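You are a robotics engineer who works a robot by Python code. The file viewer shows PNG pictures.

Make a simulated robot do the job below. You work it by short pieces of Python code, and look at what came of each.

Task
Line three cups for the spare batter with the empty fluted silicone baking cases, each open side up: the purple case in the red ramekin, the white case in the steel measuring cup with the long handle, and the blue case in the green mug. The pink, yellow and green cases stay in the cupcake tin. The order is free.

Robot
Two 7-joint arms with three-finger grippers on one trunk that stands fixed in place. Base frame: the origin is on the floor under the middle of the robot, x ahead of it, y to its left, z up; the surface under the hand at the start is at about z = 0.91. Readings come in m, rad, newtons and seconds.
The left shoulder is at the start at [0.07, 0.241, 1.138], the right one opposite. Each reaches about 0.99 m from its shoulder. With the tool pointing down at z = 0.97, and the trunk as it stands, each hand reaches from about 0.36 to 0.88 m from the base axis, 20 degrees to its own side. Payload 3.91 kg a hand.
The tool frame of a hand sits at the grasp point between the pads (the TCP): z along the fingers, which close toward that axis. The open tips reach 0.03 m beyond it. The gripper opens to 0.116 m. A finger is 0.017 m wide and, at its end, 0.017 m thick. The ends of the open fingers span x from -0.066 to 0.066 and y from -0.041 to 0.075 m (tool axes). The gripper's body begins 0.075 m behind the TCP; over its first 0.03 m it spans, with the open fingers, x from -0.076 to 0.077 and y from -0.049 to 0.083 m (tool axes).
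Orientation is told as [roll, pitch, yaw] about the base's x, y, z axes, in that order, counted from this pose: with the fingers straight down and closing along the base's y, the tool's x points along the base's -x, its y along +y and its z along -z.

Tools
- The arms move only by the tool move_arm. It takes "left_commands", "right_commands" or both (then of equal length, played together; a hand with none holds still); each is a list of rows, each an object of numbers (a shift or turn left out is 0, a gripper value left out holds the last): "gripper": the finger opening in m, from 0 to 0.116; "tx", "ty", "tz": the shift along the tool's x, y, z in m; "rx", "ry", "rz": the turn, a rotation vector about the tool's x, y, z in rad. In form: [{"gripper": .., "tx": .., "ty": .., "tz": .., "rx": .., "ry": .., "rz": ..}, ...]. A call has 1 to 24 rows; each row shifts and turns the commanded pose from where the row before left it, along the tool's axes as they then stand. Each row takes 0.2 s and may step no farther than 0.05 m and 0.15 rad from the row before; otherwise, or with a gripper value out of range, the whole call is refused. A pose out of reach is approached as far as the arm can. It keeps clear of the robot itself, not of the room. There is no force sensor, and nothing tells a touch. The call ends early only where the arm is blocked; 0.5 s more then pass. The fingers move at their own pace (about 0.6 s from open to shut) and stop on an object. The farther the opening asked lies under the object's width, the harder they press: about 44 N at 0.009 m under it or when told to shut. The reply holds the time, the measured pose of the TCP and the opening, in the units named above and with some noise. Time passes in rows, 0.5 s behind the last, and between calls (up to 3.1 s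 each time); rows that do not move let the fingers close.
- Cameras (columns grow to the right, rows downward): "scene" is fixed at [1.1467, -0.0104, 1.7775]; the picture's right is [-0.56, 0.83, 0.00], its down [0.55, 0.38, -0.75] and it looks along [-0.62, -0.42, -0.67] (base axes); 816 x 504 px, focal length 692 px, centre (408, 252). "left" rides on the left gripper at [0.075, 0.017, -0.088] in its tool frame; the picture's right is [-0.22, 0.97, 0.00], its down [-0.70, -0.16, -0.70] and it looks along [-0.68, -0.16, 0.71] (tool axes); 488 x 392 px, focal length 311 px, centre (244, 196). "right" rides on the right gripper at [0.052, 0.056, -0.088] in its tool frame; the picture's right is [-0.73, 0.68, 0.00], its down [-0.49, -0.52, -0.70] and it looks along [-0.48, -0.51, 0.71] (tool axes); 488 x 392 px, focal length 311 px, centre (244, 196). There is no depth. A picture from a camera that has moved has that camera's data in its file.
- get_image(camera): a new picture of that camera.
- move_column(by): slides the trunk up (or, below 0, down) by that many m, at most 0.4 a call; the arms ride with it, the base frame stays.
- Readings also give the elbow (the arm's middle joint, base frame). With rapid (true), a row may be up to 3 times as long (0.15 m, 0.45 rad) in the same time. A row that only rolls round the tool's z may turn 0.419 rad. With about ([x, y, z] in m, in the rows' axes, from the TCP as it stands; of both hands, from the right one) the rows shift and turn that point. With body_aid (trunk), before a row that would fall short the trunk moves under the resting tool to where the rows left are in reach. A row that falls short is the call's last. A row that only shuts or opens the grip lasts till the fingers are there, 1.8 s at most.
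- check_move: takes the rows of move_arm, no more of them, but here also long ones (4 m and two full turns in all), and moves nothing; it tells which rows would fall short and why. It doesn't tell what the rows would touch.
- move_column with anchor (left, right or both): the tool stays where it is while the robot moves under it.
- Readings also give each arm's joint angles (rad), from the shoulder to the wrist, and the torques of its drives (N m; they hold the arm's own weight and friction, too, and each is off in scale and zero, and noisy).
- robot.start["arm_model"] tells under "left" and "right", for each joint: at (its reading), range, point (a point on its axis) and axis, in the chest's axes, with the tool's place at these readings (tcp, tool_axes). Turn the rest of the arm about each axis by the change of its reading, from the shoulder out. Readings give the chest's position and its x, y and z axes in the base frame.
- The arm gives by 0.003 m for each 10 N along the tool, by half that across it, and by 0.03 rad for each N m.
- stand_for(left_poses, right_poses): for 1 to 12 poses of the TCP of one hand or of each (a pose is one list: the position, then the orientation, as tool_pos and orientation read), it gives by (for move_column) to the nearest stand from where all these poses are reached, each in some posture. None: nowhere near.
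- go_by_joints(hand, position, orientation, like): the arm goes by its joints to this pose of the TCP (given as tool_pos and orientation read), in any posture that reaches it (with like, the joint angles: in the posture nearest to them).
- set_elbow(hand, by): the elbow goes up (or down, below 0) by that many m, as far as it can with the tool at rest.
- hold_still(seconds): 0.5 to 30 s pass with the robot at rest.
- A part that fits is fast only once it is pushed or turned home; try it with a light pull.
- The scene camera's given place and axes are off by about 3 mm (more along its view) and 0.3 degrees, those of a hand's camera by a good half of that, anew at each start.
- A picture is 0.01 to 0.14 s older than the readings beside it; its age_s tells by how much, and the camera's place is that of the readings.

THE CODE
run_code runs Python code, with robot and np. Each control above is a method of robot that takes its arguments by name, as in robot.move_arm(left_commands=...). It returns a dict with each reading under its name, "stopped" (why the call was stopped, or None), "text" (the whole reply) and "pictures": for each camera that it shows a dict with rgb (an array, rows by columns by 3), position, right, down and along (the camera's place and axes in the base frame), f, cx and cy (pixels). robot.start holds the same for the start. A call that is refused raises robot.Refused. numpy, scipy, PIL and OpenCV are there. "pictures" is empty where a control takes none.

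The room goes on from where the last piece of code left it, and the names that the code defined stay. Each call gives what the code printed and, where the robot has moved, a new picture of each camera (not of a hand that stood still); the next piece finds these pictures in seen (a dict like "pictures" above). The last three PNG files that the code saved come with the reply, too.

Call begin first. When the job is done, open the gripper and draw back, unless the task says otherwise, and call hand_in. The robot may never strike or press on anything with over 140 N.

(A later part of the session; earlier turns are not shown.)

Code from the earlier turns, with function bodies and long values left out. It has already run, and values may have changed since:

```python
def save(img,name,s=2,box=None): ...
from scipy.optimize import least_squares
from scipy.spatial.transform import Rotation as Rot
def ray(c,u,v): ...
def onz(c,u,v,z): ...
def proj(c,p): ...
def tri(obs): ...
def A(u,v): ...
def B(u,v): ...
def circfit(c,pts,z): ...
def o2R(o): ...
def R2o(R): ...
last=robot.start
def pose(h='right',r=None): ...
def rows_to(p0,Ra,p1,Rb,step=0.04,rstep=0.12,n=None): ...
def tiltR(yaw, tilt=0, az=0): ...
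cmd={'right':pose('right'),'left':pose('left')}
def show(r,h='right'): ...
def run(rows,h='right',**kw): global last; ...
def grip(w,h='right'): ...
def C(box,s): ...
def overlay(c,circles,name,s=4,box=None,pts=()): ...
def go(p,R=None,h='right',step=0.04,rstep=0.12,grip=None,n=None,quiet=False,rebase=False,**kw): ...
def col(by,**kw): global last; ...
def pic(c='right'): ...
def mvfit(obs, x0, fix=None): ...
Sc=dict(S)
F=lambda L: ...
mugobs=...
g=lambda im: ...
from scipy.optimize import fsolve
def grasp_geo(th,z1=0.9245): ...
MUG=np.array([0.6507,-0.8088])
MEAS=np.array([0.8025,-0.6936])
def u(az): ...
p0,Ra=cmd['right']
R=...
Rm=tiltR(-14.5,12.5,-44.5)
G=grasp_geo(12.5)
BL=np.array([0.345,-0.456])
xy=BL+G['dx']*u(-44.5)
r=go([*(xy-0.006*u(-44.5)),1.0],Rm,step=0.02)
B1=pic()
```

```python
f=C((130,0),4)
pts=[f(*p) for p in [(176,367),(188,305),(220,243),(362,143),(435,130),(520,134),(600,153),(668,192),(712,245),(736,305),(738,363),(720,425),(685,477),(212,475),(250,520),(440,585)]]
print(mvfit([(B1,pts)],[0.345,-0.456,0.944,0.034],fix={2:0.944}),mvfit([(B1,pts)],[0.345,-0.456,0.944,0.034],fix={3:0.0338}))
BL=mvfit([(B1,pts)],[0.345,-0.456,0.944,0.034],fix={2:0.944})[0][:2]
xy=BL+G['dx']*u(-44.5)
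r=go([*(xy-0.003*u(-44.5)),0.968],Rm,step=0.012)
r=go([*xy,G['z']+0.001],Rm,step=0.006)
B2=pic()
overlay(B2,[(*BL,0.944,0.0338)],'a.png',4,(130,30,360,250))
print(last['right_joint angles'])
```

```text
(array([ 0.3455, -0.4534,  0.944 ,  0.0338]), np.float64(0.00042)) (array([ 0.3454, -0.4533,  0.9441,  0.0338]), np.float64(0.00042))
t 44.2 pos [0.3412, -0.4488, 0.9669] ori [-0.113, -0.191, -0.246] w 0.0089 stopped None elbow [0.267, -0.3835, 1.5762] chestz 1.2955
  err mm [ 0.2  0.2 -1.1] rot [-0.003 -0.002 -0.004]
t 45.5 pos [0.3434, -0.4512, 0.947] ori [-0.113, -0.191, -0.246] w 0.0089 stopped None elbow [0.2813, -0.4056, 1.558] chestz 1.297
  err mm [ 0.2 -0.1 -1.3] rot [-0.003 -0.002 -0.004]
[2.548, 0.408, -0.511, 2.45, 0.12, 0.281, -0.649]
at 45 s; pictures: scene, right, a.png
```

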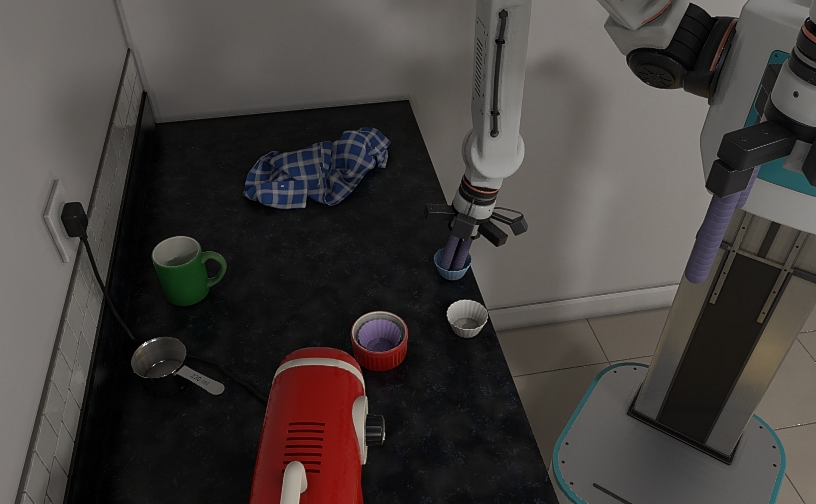

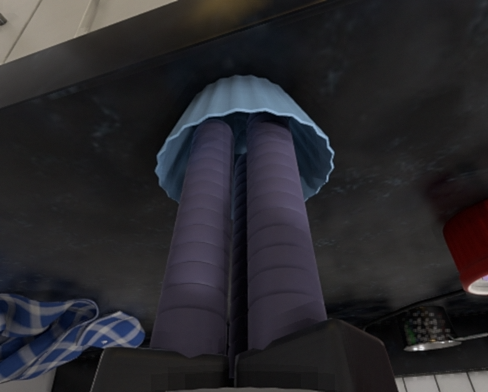

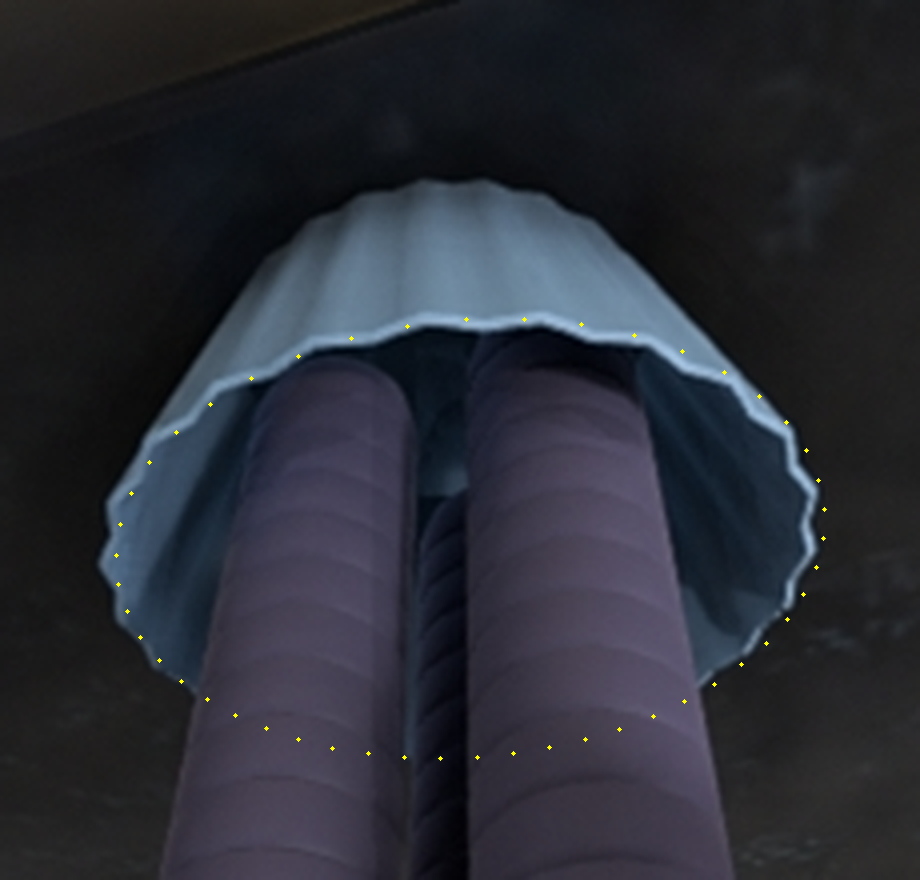

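```python
r=grip(0.0205)
B3=pic()
r=go([*xy,G['z']+0.013],Rm,step=0.004)
r=robot.hold_still(seconds=2);last=r;show(r)
B4=pic()
im=np.hstack([np.asarray(b['rgb'])[50:230,140:350] for b in (B3,B4)]);save(im,'a.png',3)
```

```text
t 50.6 pos [0.3431, -0.4512, 0.947] ori [-0.112, -0.189, -0.246] w 0.0144 stopped None elbow [0.2826, -0.3983, 1.5569] chestz 1.297
t 52.7 pos [0.3426, -0.4506, 0.9592] ori [-0.112, -0.189, -0.246] w 0.0144 stopped None elbow [0.2761, -0.3962, 1.5713] chestz 1.297
  err mm [-0.6  0.5 -1.1] rot [-0.002 -0.    -0.004]
t 55.1 pos [0.3428, -0.4508, 0.9591] ori [-0.112, -0.189, -0.246] w 0.0144 stopped None elbow [0.2761, -0.3962, 1.5713] chestz 1.297
at 56 s; pictures: scene, right, a.png
```

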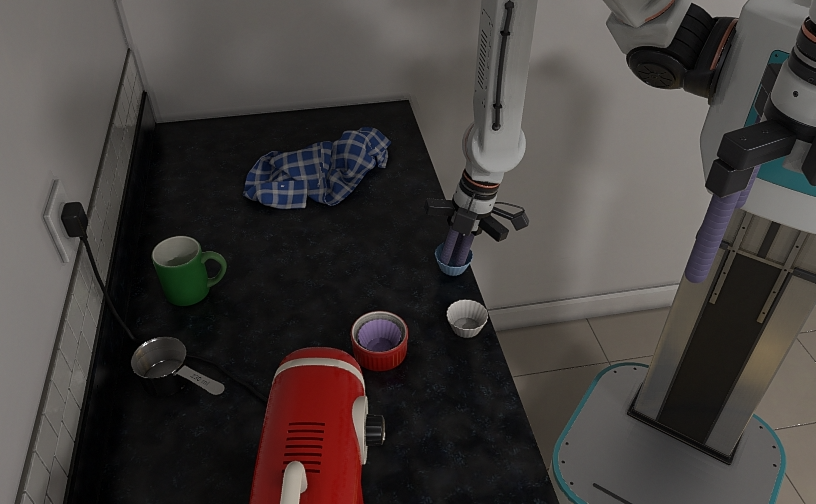

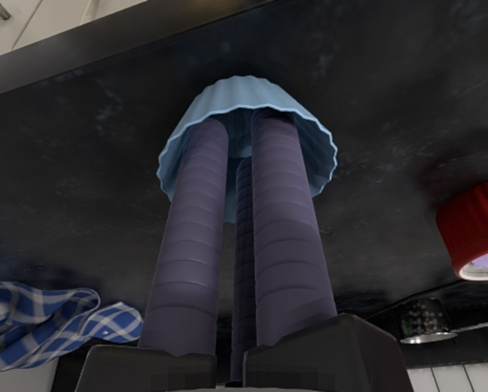

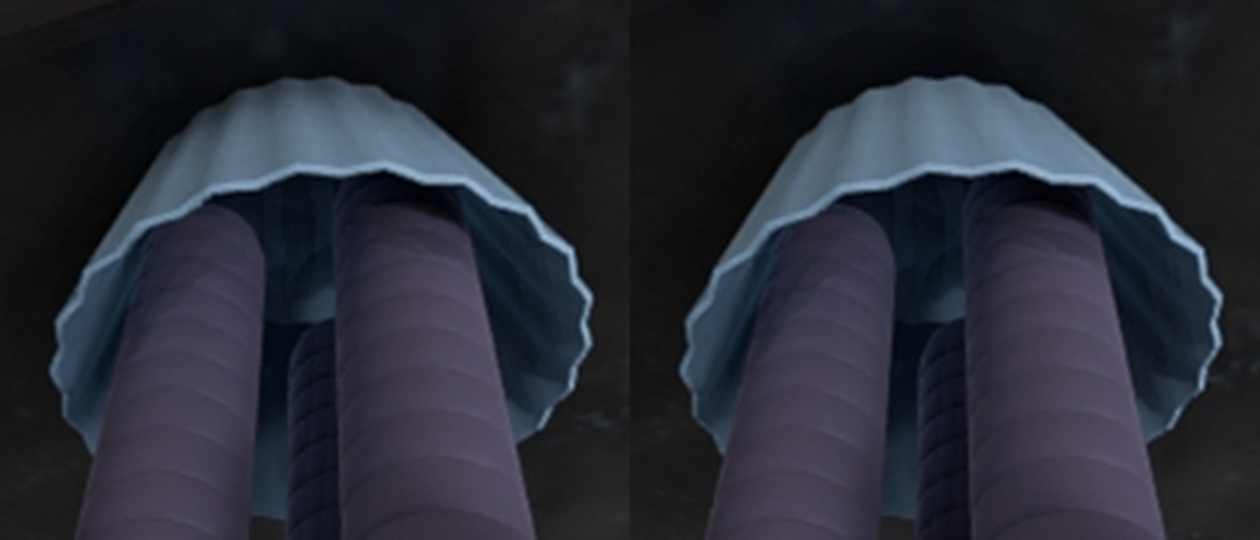

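```python
r=go([*(xy+0.01*u(-44.5)),1.0],Rm,step=0.015)
r=go([0.50,-0.64,1.08],Rm,step=0.025)
r=col(-0.07,anchor='right')
print(last['right_joint angles'])
B5=pic()
save(B5['rgb'],'a.png',5,(145,60,350,240))
```

```text
t 59.0 pos [0.3505, -0.4566, 0.9983] ori [-0.112, -0.189, -0.246] w 0.0144 stopped None elbow [0.2483, -0.3632, 1.602] chestz 1.297
  err mm [ 0.2  1.5 -1.7] rot [-0.002 -0.    -0.004]
t 62.0 pos [0.5003, -0.6399, 1.0812] ori [-0.112, -0.189, -0.246] w 0.0144 stopped None elbow [0.2673, -0.3941, 1.5739] chestz 1.297
  err mm [0.3 0.1 1.2] rot [-0.002 -0.    -0.004]
t 64.3 pos [0.5002, -0.6403, 1.0817] ori [-0.112, -0.189, -0.246] w 0.0144 stopped None elbow [0.2418, -0.3737, 1.5328] chestz 1.2301
[2.695, 0.307, -0.705, 1.749, 0.298, -0.742, -0.379]
at 65 s; pictures: scene, right, left, a.png
```

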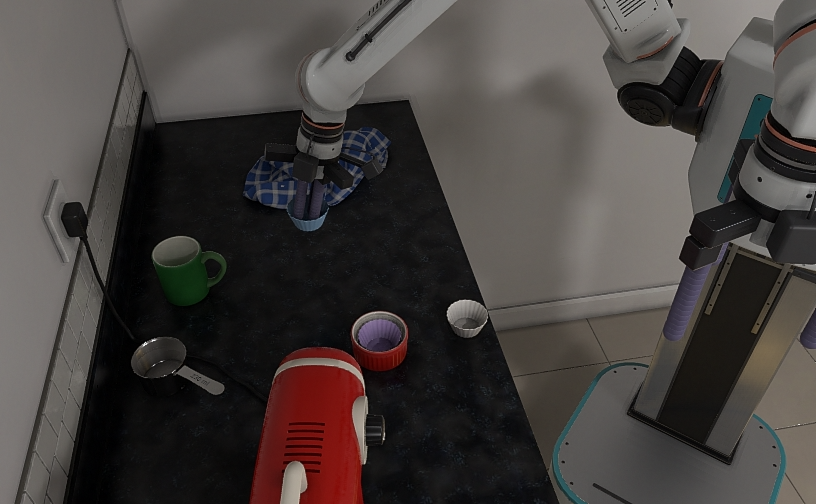

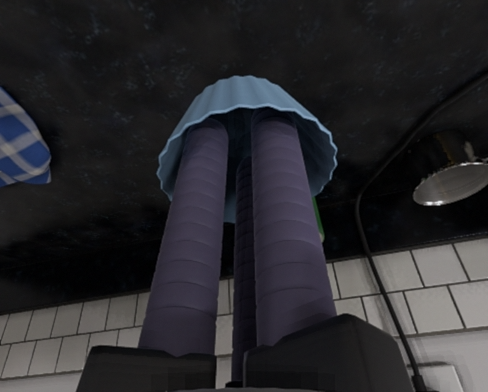

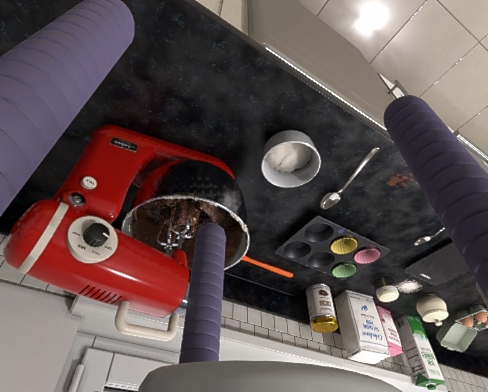

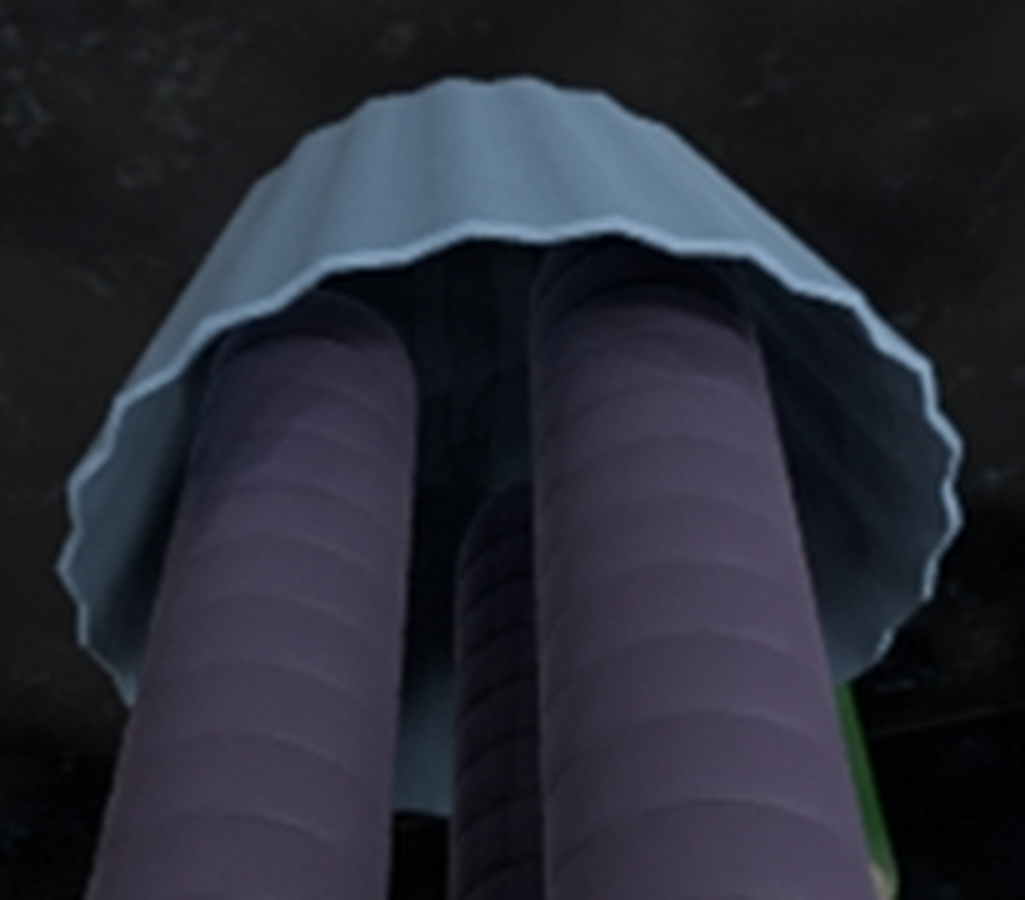

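```python
def pnp_case(c,pts,c0,Ns=(20,22,24),r=0.0341):
    best=[]
    for N in Ns:
      for sg in (1,-1):
        for ph in np.arange(0,6.28,0.8):
            def res(x):
                a=x[5]+sg*2*np.pi/N*np.arange(len(pts))
                Rr=Rot.from_rotvec([x[3],x[4],0]).as_matrix()
                q=x[:3]+(np.stack([r*np.cos(a),r*np.sin(a),0*a],-1)@Rr.T)
                return (proj(c,q)-np.array(pts)).ravel()
            s=least_squares(res,[*c0,0,0,ph]);best.append((np.sqrt(np.mean(s.fun**2)),N,s.x))
    best.sort(key=lambda b:b[0]);return best[0]
f=C((145,60),5)
pk=[f(*p) for p in [(128,703),(82,640),(57,568),(68,487),(118,398),(205,325),(328,262),(470,225),(617,218),(752,245),(858,293),(930,365),(962,443),(962,523),(932,597),(885,655)]]
p,R=pose()
e,N,x=pnp_case(B5,pk,p)
print(e,N,'rim-TCP',np.round(x[:3]-p,4),'tilt deg',np.degrees(x[3:5]))
offB=x[:3]-p
r=go([*(MUG-offB[:2]-0.03*u(-44.5)),1.075],Rm,step=0.02)
B6=pic()
r=go([*(MUG-offB[:2]),1.065],Rm,step=0.008)
print(last['right_joint angles'])
B7=pic()
overlay(B6,[(*MUG,1.008,0.0384)],'a.png',4,(120,0,370,240))
overlay(B7,[(*MUG,1.008,0.0384)],'b.png',4,(120,0,370,240))
```

```text
0.4272620925204056 24 rim-TCP [ 0.0033 -0.001  -0.0053] tilt deg [166.76831653 -60.18480119]
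t 70.3 pos [0.6243, -0.7871, 1.0734] ori [-0.112, -0.189, -0.246] w 0.0144 stopped None elbow [0.3164, -0.4737, 1.3811] chestz 1.2303
  err mm [-1.7 -0.4 -1.6] rot [-0.002 -0.    -0.004]
t 71.7 pos [0.6474, -0.8103, 1.0628] ori [-0.112, -0.189, -0.246] w 0.0144 stopped None elbow [0.3298, -0.4953, 1.3035] chestz 1.2303
  err mm [-0.  -2.5 -2.2] rot [-0.002 -0.    -0.004]
[1.957, 0.719, -0.363, 0.414, 0.517, -1.449, -0.126]
at 72 s; pictures: scene, right, a.png, b.png
```

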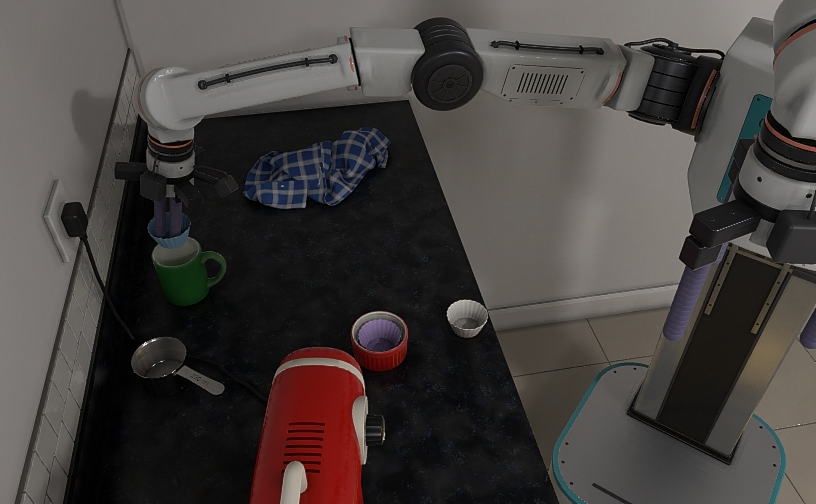

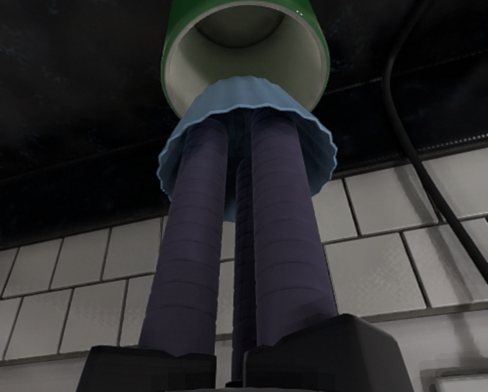

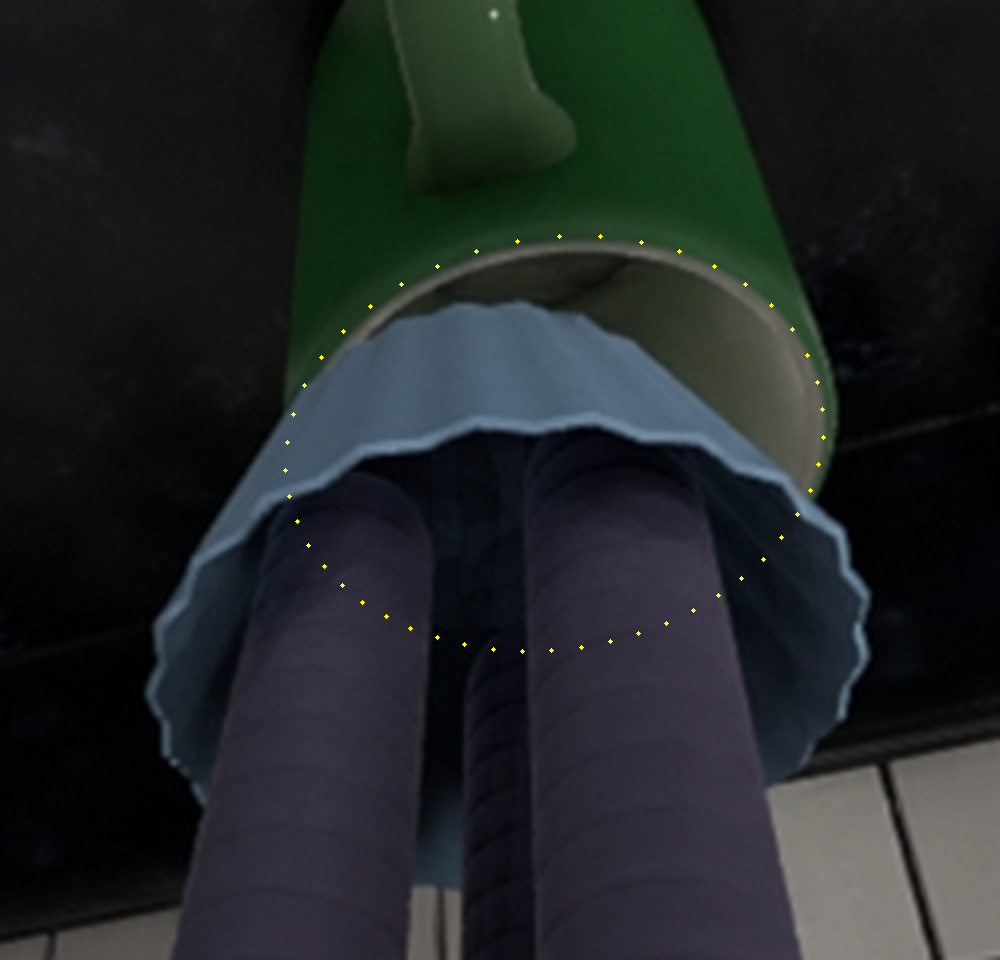

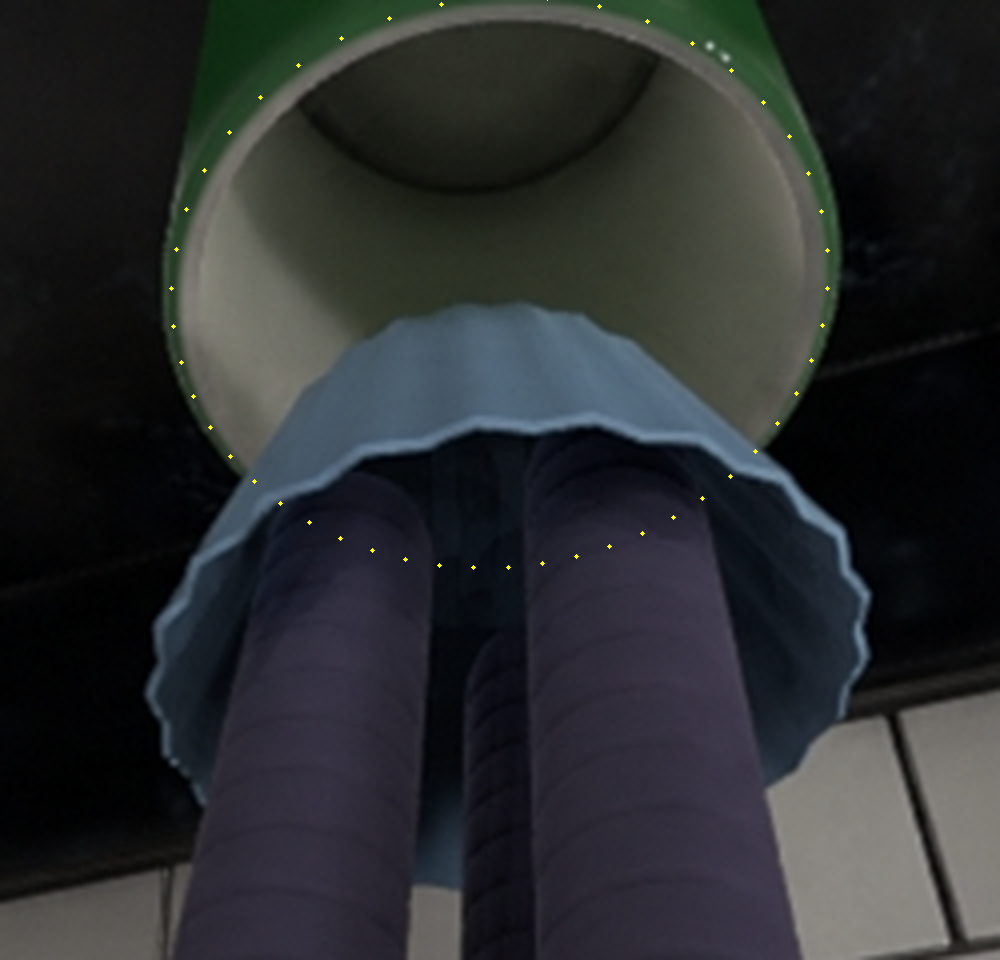

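```python
f=C((120,0),4)
lip7=[f(*p) for p in [(180,300),(197,208),(240,135),(300,78),(400,22),(520,3),(620,20),(700,58),(770,125),(815,210),(824,280),(805,370),(765,440),(192,380),(238,455)]]
lip6=[f(*p) for p in [(355,335),(420,285),(500,251),(585,241),(680,259),(750,300),(805,365),(821,430),(813,480)]]
print('lip',mvfit([(B7,lip7),(B6,lip6)],[*MUG,1.008,0.037]),mvfit([(B7,lip7),(B6,lip6)]+mugobs[:3],[*MUG,1.008,0.037]))
for z in (1.004,1.006,1.008): print(z,mvfit([(B7,lip7)],[*MUG,1.008,0.037],fix={2:z}),mvfit([(B6,lip6)],[*MUG,1.008,0.037],fix={2:z}))
fl=[f(*p) for p in [(300,105),(350,155),(410,183),(470,190),(540,175),(610,130),(657,60)]]
for z in (0.914,0.918,0.922,0.926,0.93): print('floor',z,mvfit([(B7,fl)],[*MUG,z,0.035],fix={2:z}))
out7=[f(*p) for p in [(163,280),(842,255),(190,400),(815,370)]]
print('outer',mvfit([(B7,out7)],[*MUG,1.005,0.037],fix={2:1.005}))
n=Rot.from_rotvec([x[3],x[4],0]).as_matrix()[:,2];print(n)
```

```text
lip (array([ 0.6506, -0.8081,  1.0092,  0.0375]), np.float64(0.00032)) (array([ 0.6515, -0.8097,  1.0071,  0.0382]), np.float64(0.00073))
1.004 (array([ 0.6528, -0.8114,  1.004 ,  0.039 ]), np.float64(0.00028)) (array([ 0.6535, -0.8119,  1.004 ,  0.0388]), np.float64(0.00038))
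1.006 (array([ 0.6519, -0.8102,  1.006 ,  0.0384]), np.float64(0.00028)) (array([ 0.6524, -0.8104,  1.006 ,  0.0383]), np.float64(0.00038))
1.008 (array([ 0.6511, -0.8089,  1.008 ,  0.0378]), np.float64(0.00028)) (array([ 0.6512, -0.8089,  1.008 ,  0.0377]), np.float64(0.00038))
floor 0.914 (array([ 0.6522, -0.811 ,  0.914 ,  0.0346]), np.float64(0.00012))
floor 0.918 (array([ 0.6512, -0.8095,  0.918 ,  0.034 ]), np.float64(0.00012))
floor 0.922 (array([ 0.6502, -0.808 ,  0.922 ,  0.0334]), np.float64(0.00012))
floor 0.926 (array([ 0.6492, -0.8065,  0.926 ,  0.0327]), np.float64(0.00012))
floor 0.93 (array([ 0.6482, -0.805 ,  0.93  ,  0.0321]), np.float64(0.00012))
outer (array([ 0.6516, -0.8095,  1.005 ,  0.0403]), np.float64(0.0001))
[-0.01601423 -0.04437443 -0.99888661]
at 72 s; pictures: none, as the robot has not moved
```

```python
MUG=np.array([0.651,-0.809])
def servo(p,R=None,step=0.006,quiet=False):
    # go, carrying over the present offset between commanded and measured place
    e=pose()[0]-cmd['right'][0]
    r=go(np.array(p)-e,R,step=step,quiet=True)
    pp,RR=pose()
    if not quiet: print('t',r['time_s'],'pos',pp,'err',np.round((pp-p)*1000,1),'ori',r['right_orientation'],'w',r['right_width'],'q',r['right_joint angles'],r['stopped'])
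    return r
T=MUG-offB[:2]
r=servo([*T,1.04])
r=servo([*T,1.02],step=0.005)
B8=pic();S8=pic('scene')
overlay(B8,[(*MUG,1.008,0.0378)],'a.png',4,(120,30,370,260))
save(g(S8['rgb']),'b.png',8,(130,200,250,320))
```

```text
t 73.6 pos [ 0.647  -0.8054  1.0416] err [-0.7  2.6  1.6] ori [-0.112, -0.189, -0.246] w 0.0144 q [1.976, 0.707, -0.38, 0.504, 0.492, -1.358, -0.162] None
t 74.9 pos [ 0.6476 -0.8095  1.0192] err [-0.1 -1.5 -0.8] ori [-0.114, -0.187, -0.246] w 0.0144 q [1.913, 0.719, -0.353, 0.466, 0.504, -1.346, -0.169] None
at 75 s; pictures: scene, right, a.png, b.png
```

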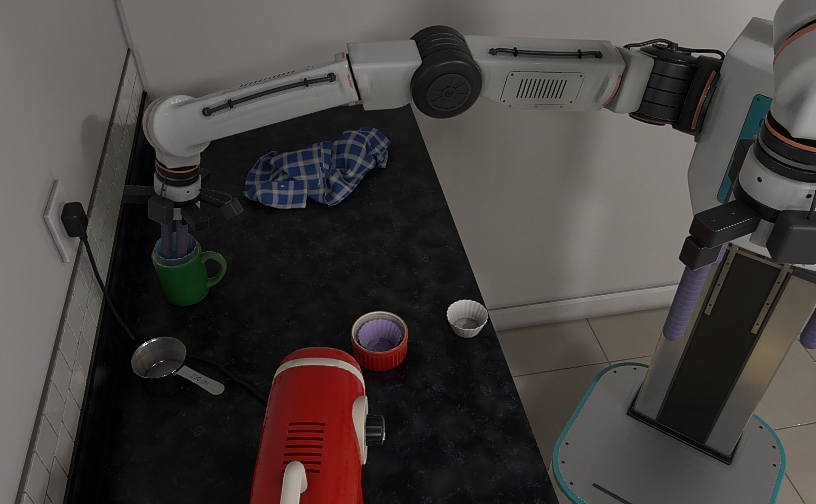

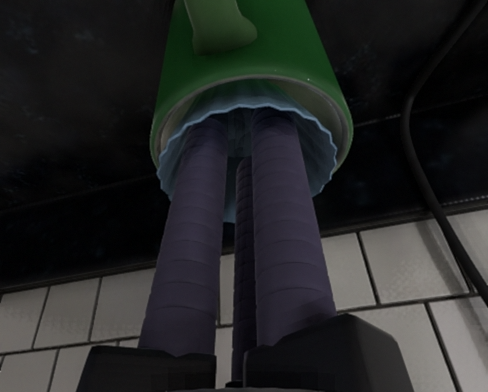

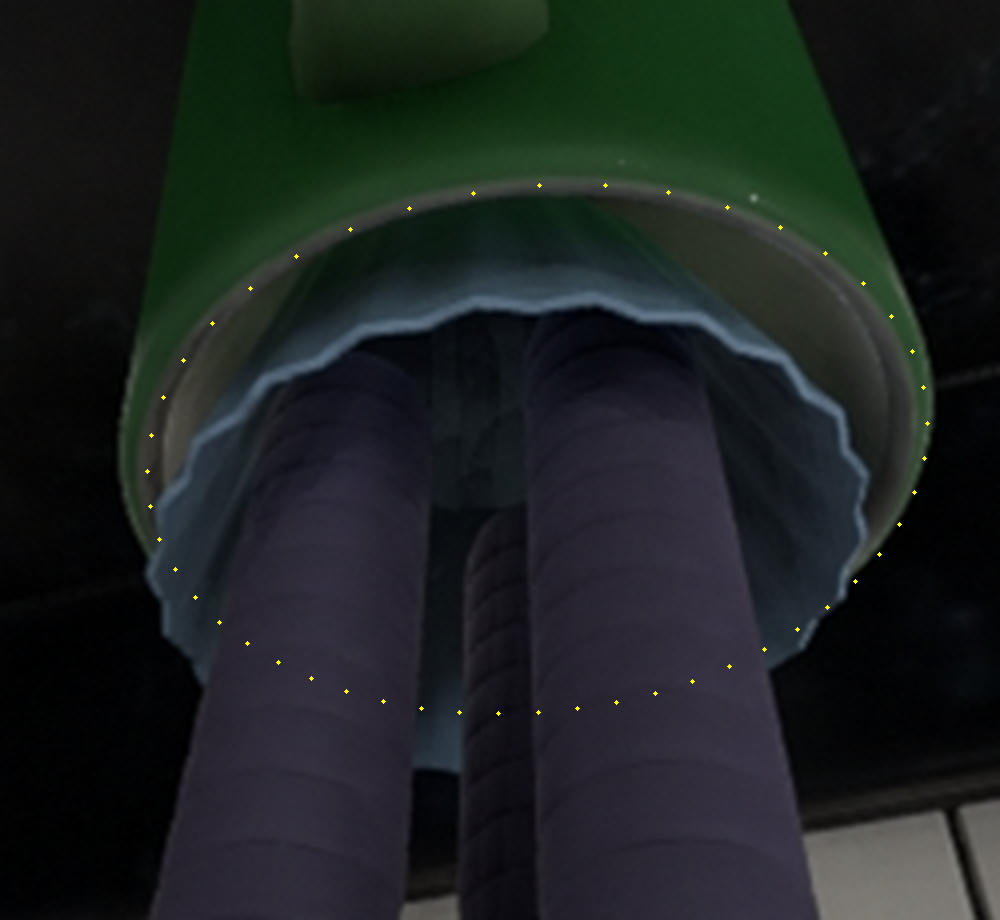

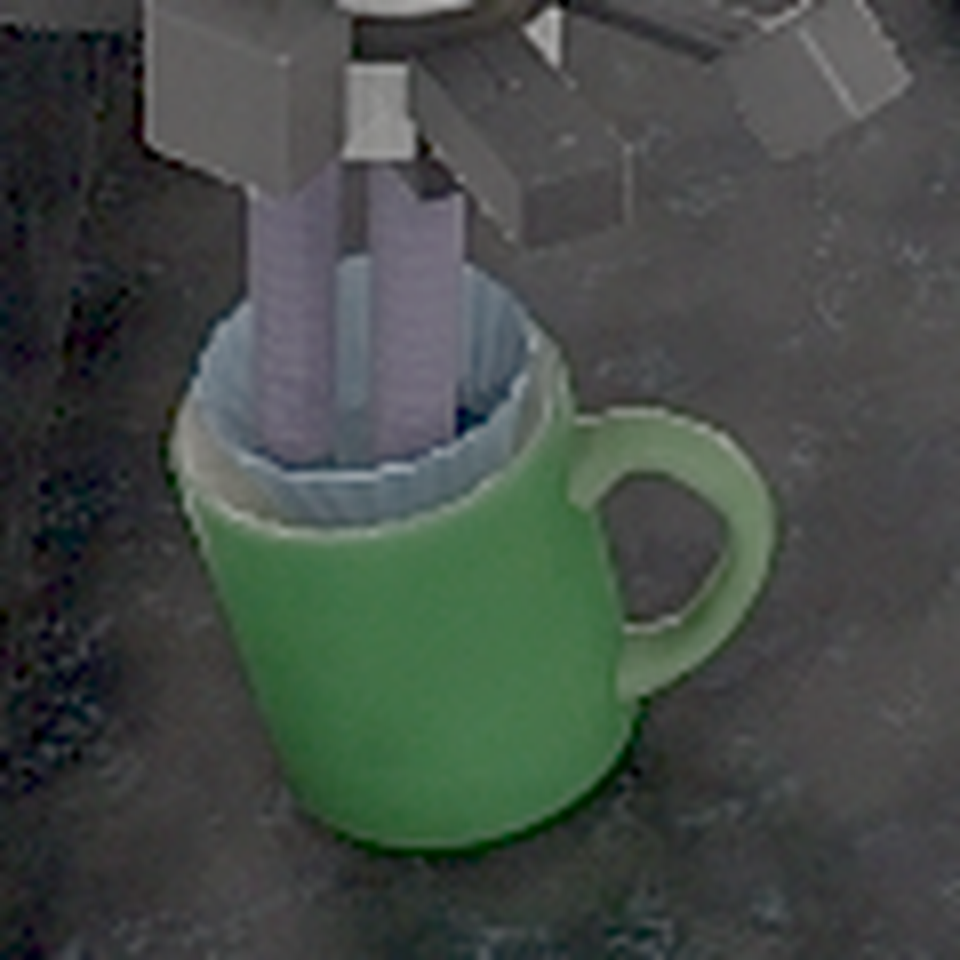

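```python
f=C((120,30),4)
lip8=[f(*p) for p in [(140,470),(150,400),(200,328),(290,250),(400,203),(540,178),(660,187),(780,232),(870,300),(915,380),(915,460),(885,535)]]
print(mvfit([(B8,lip8)],[*MUG,1.008,0.0378],fix={3:0.0378}),mvfit([(B8,lip8)],[*MUG,1.008,0.0378],fix={2:1.008}))
e,N,x8=pnp_case(B8,pk,pose()[0],Ns=(24,));print(e,np.round(x8[:3],4))
m=mvfit([(B8,lip8)],[*MUG,1.008,0.0378],fix={3:0.0378})[0]
d=m[:2]-x8[:2];print('needed shift',d)
r=robot.hold_still(seconds=0.5);last=r;show(r);print(cmd['right'][0])
```

```text
(array([ 0.6503, -0.8092,  1.0077,  0.0378]), np.float64(0.00032)) (array([ 0.6501, -0.8089,  1.008 ,  0.0377]), np.float64(0.00032))
0.4270362970180999 [ 0.6485 -0.8105  1.0165]
needed shift [0.00179154 0.00127341]
t 75.4 pos [0.648, -0.8083, 1.0197] ori [-0.115, -0.187, -0.247] w 0.0144 stopped None elbow [0.3352, -0.4937, 1.2948] chestz 1.2303
[ 0.64850365 -0.80797985  1.0206    ]
at 75 s; pictures: scene
```

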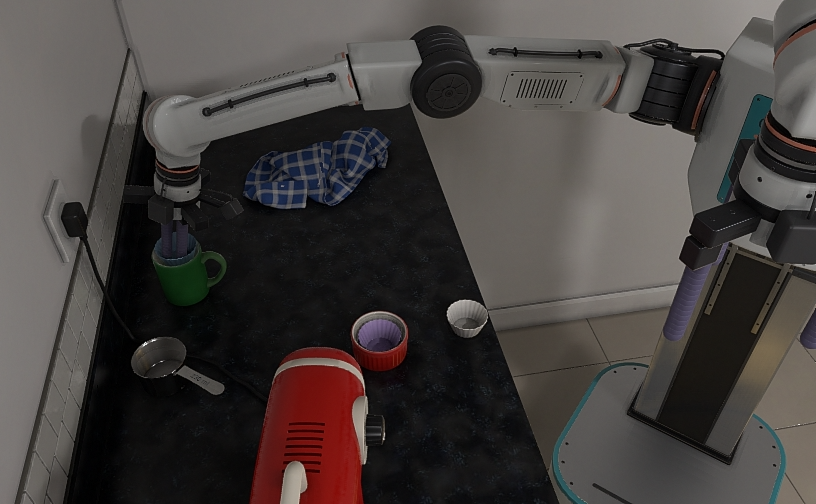

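```python
def settle(s=0.6):
    global last
    r=robot.hold_still(seconds=s);last=r;show(r)
c=cmd['right'][0].copy();c[:2]+=[0.0011,0.0003]
r=go(c,quiet=True)
r=go([c[0],c[1],1.0],step=0.003);settle()
B9=pic();S9=pic('scene')
overlay(B9,[(*MUG,1.008,0.0378)],'a.png',3,(90,50,400,300))
save(g(S9['rgb']),'b.png',8,(130,200,250,320))
```

```text
t 77.5 pos [0.6472, -0.8074, 0.9997] ori [-0.115, -0.187, -0.247] w 0.0144 stopped None elbow [0.3379, -0.4939, 1.2838] chestz 1.2303
  err mm [-2.4  0.3 -0.3] rot [-0.004  0.003 -0.005]
t 78.1 pos [0.6472, -0.8074, 0.9998] ori [-0.115, -0.187, -0.247] w 0.0144 stopped None elbow [0.3379, -0.4939, 1.2838] chestz 1.2303
at 78 s; pictures: scene, right, a.png, b.png
```

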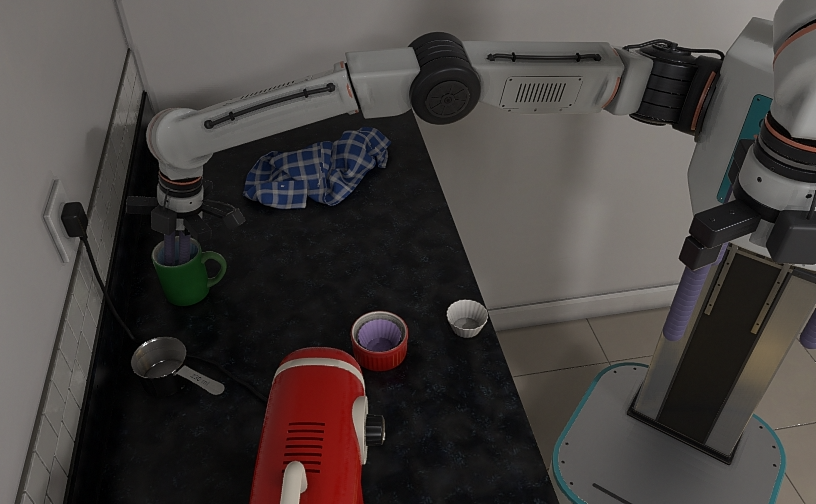

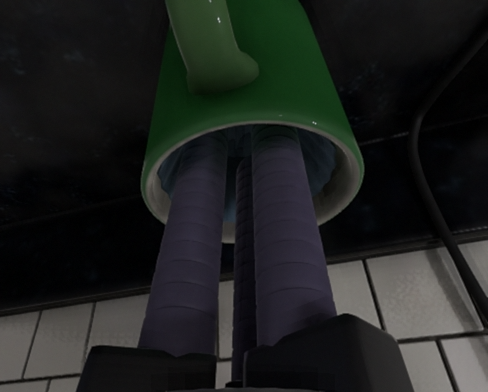

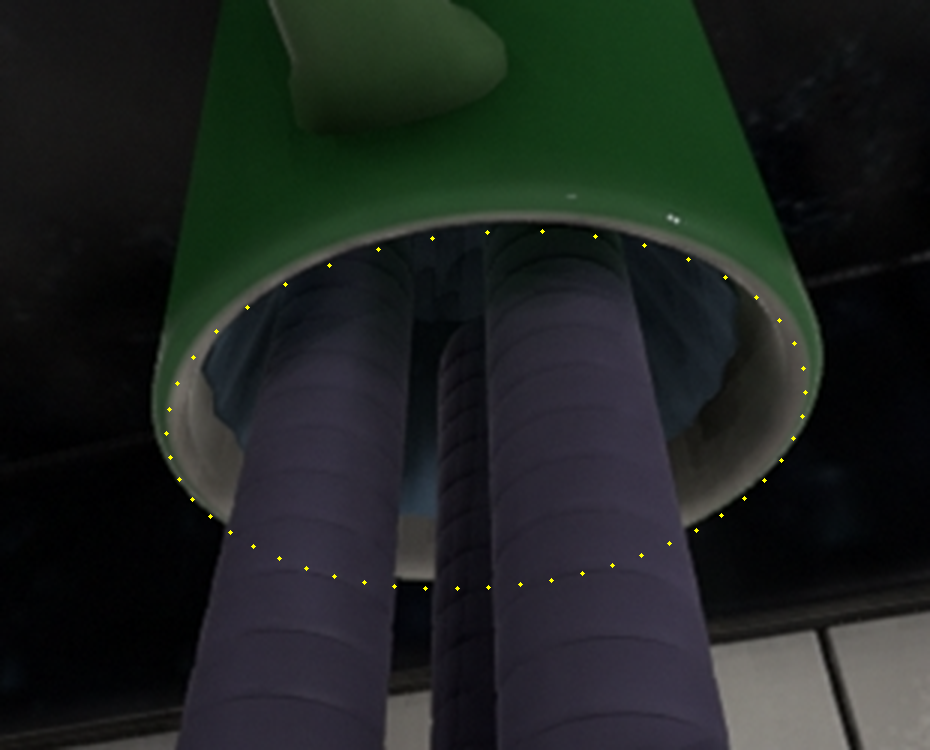

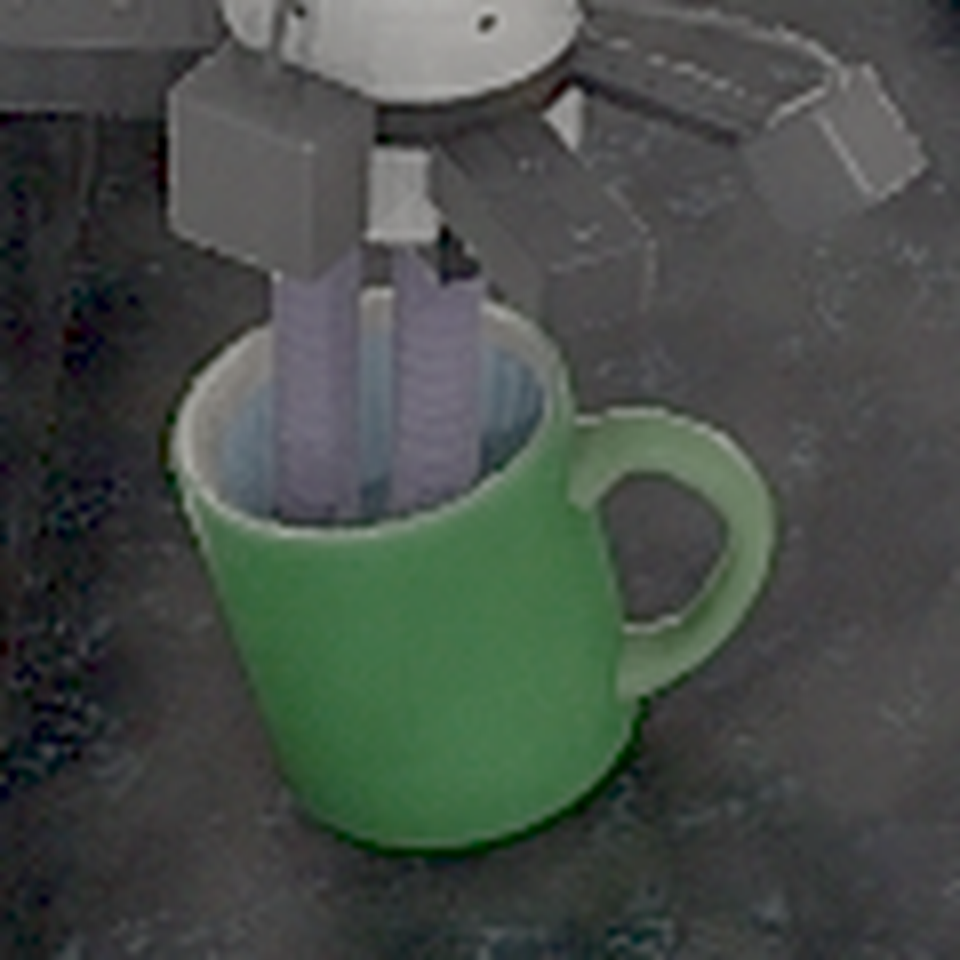

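```python
c=cmd['right'][0].copy();c[:2]+=[0.0016,-0.0004]
r=go([c[0],c[1],0.98],step=0.003);settle()
B10=pic();S10=pic('scene')
save(g(B10['rgb']),'a.png',3,(90,50,400,320))
save(g(S10['rgb']),'b.png',8,(130,200,250,320))
```

```text
t 79.9 pos [0.6504, -0.8092, 0.9797] ori [-0.115, -0.187, -0.247] w 0.0144 stopped None elbow [0.3353, -0.4981, 1.2617] chestz 1.2303
  err mm [-0.8 -1.1 -0.3] rot [-0.004  0.003 -0.005]
t 80.6 pos [0.6504, -0.8096, 0.9794] ori [-0.115, -0.187, -0.247] w 0.0144 stopped None elbow [0.3387, -0.4944, 1.2597] chestz 1.2303
at 81 s; pictures: scene, right, a.png, b.png
```

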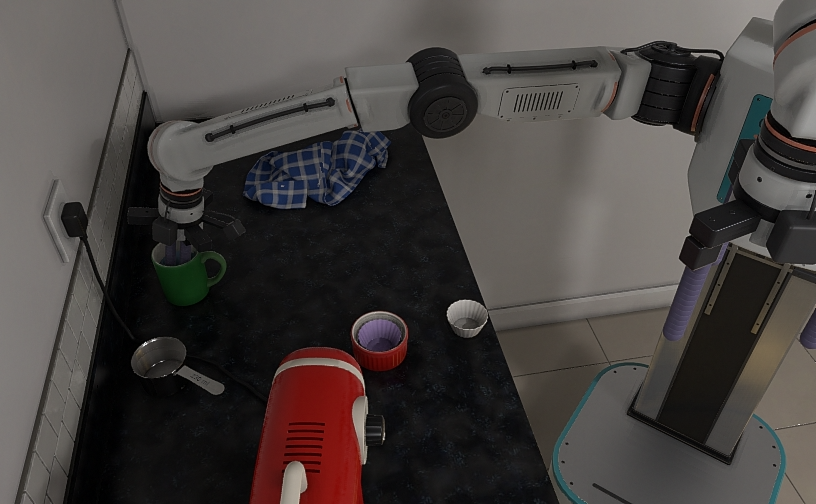

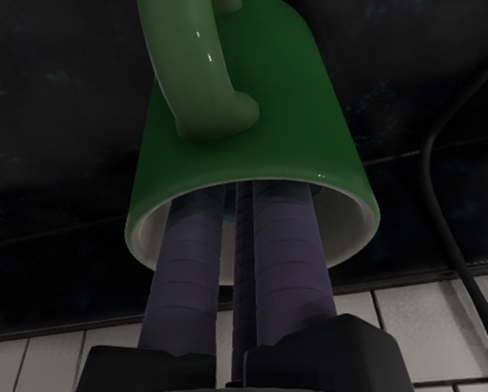

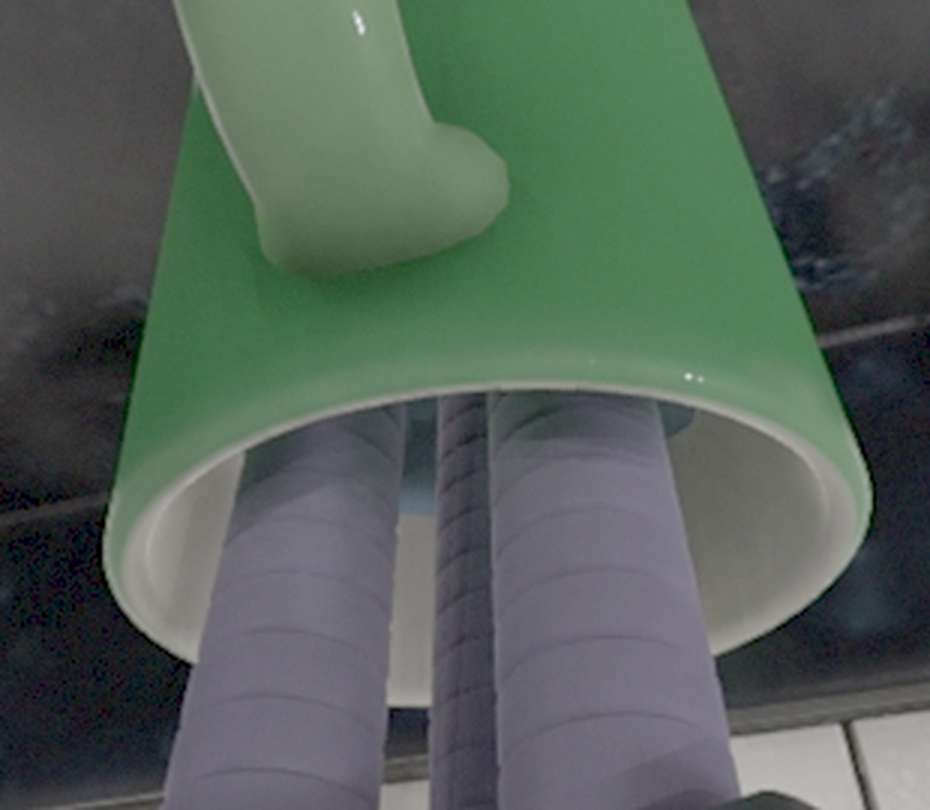

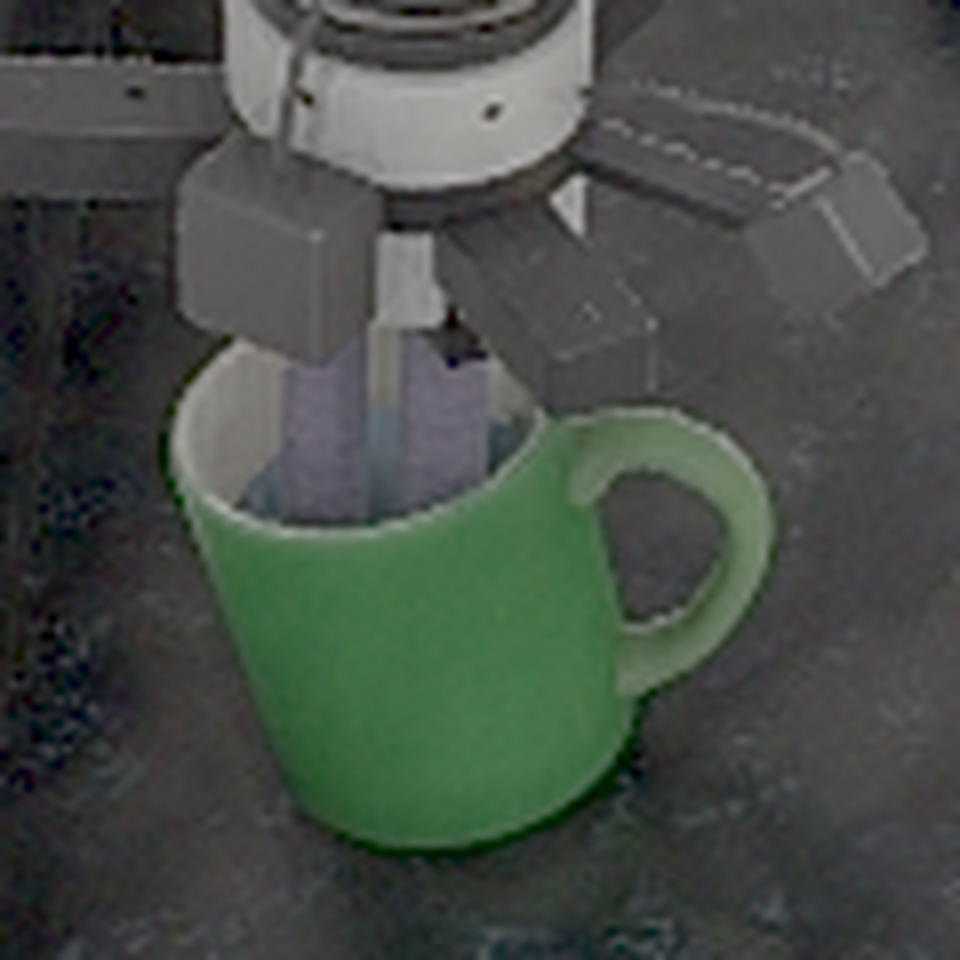

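```python
c=cmd['right'][0].copy();c[:2]+=[-0.0008,0.0009]
r=go([c[0],c[1],0.962],step=0.003);settle()
B11=pic();S11=pic('scene')
save(g(S11['rgb']),'b.png',8,(130,200,250,320))
```

```text
t 82.2 pos [0.6502, -0.8085, 0.9613] ori [-0.115, -0.187, -0.247] w 0.0144 stopped None elbow [0.3385, -0.4948, 1.2551] chestz 1.2303
  err mm [-0.2 -1.3 -0.7] rot [-0.004  0.003 -0.005]
t 82.8 pos [0.6501, -0.8085, 0.9613] ori [-0.115, -0.187, -0.247] w 0.0144 stopped None elbow [0.3385, -0.4948, 1.2551] chestz 1.2303
at 83 s; pictures: scene, right, b.png
```

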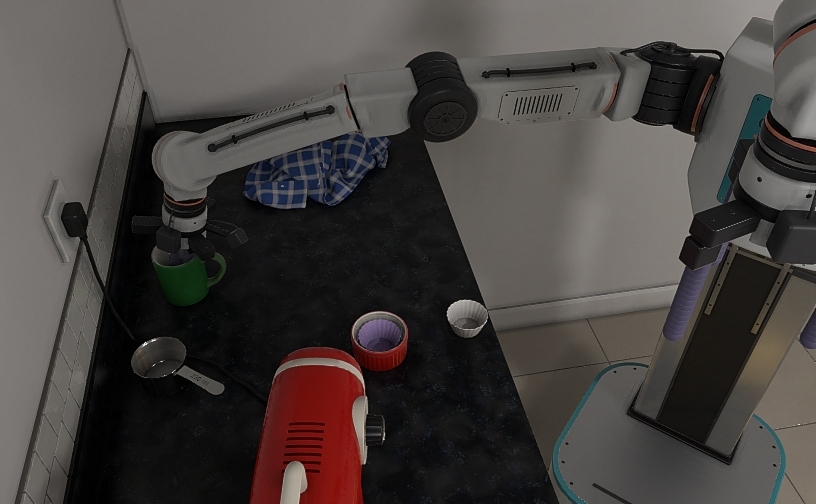

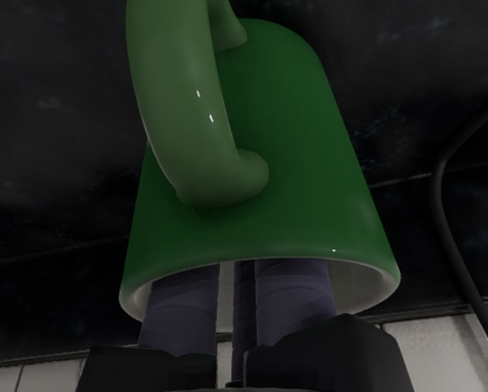

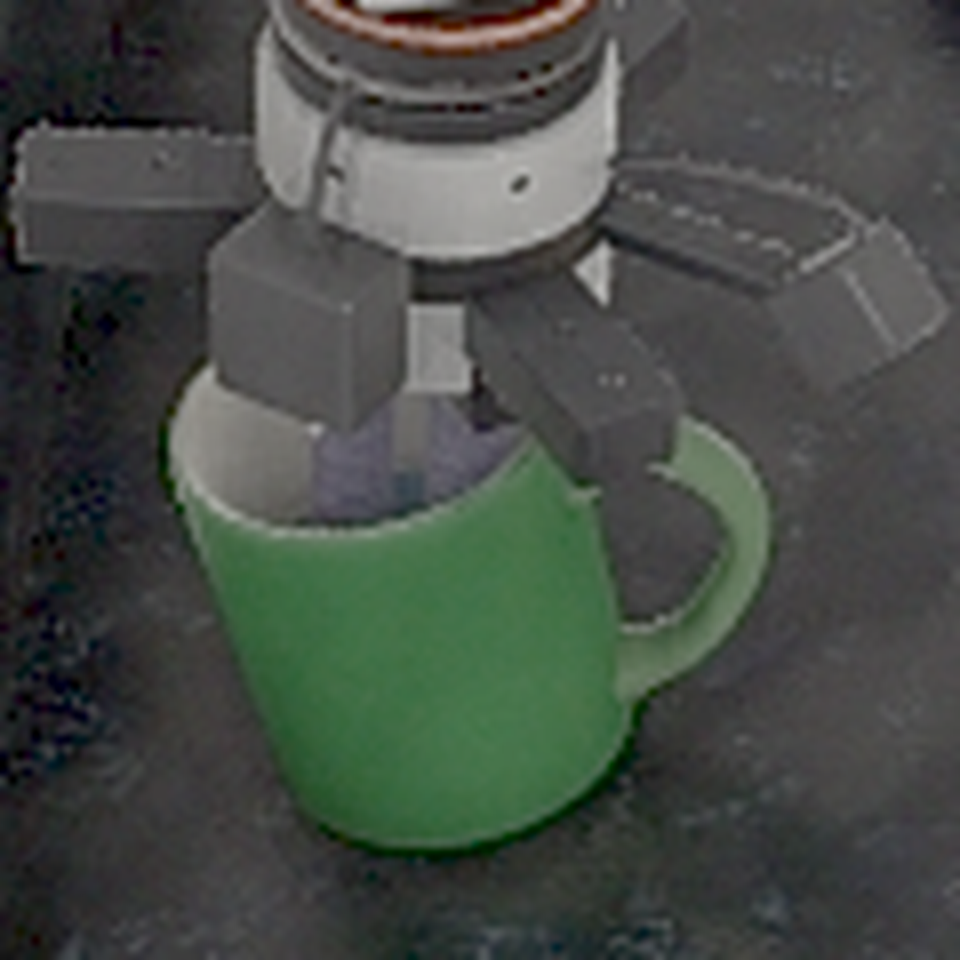

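```python
r=go([c[0]-0.0005,c[1]+0.0005,0.960],step=0.003)
r=grip(0.008)
r=go([c[0]-0.002,c[1]+0.002,1.0],step=0.008)
r=go([c[0]-0.004,c[1]+0.004,1.07],step=0.012)
B12=pic()
r=go([c[0]-0.004,c[1]+0.004,1.11],tiltR(-14.5,14,-44.5),step=0.02)
B13=pic()
save(g(B12['rgb']),'a.png',4,(130,0,370,200))
save(g(B13['rgb']),'b.png',4,(130,0,370,200))
```

```text
t 83.4 pos [0.6472, -0.8077, 0.9596] ori [-0.114, -0.187, -0.248] w 0.0147 stopped None elbow [0.3376, -0.493, 1.2578] chestz 1.2303
  err mm [-2.7 -1.  -0.4] rot [-0.003  0.002 -0.006]
t 84.0 pos [0.6475, -0.8081, 0.9599] ori [-0.112, -0.185, -0.248] w 0.0093 stopped None elbow [0.3406, -0.4966, 1.2507] chestz 1.2303
t 85.6 pos [0.6496, -0.8064, 0.9992] ori [-0.114, -0.187, -0.248] w 0.0093 stopped None elbow [0.3356, -0.4928, 1.2858] chestz 1.2303
  err mm [ 1.2 -1.2 -0.8] rot [-0.003  0.002 -0.006]
t 87.2 pos [0.6433, -0.804, 1.0714] ori [-0.112, -0.187, -0.248] w 0.0093 stopped None elbow [0.3294, -0.486, 1.3282] chestz 1.2303
  err mm [-3.1 -0.8  1.4] rot [-0.001  0.002 -0.006]
t 88.4 pos [0.6442, -0.8036, 1.11] ori [-0.126, -0.21, -0.245] w 0.0093 stopped None elbow [0.3259, -0.4821, 1.3463] chestz 1.2281
  err mm [-2.2 -0.4  0. ] rot [-0.002  0.002 -0.005]
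at 88 s; pictures: scene, right, a.png, b.png
```

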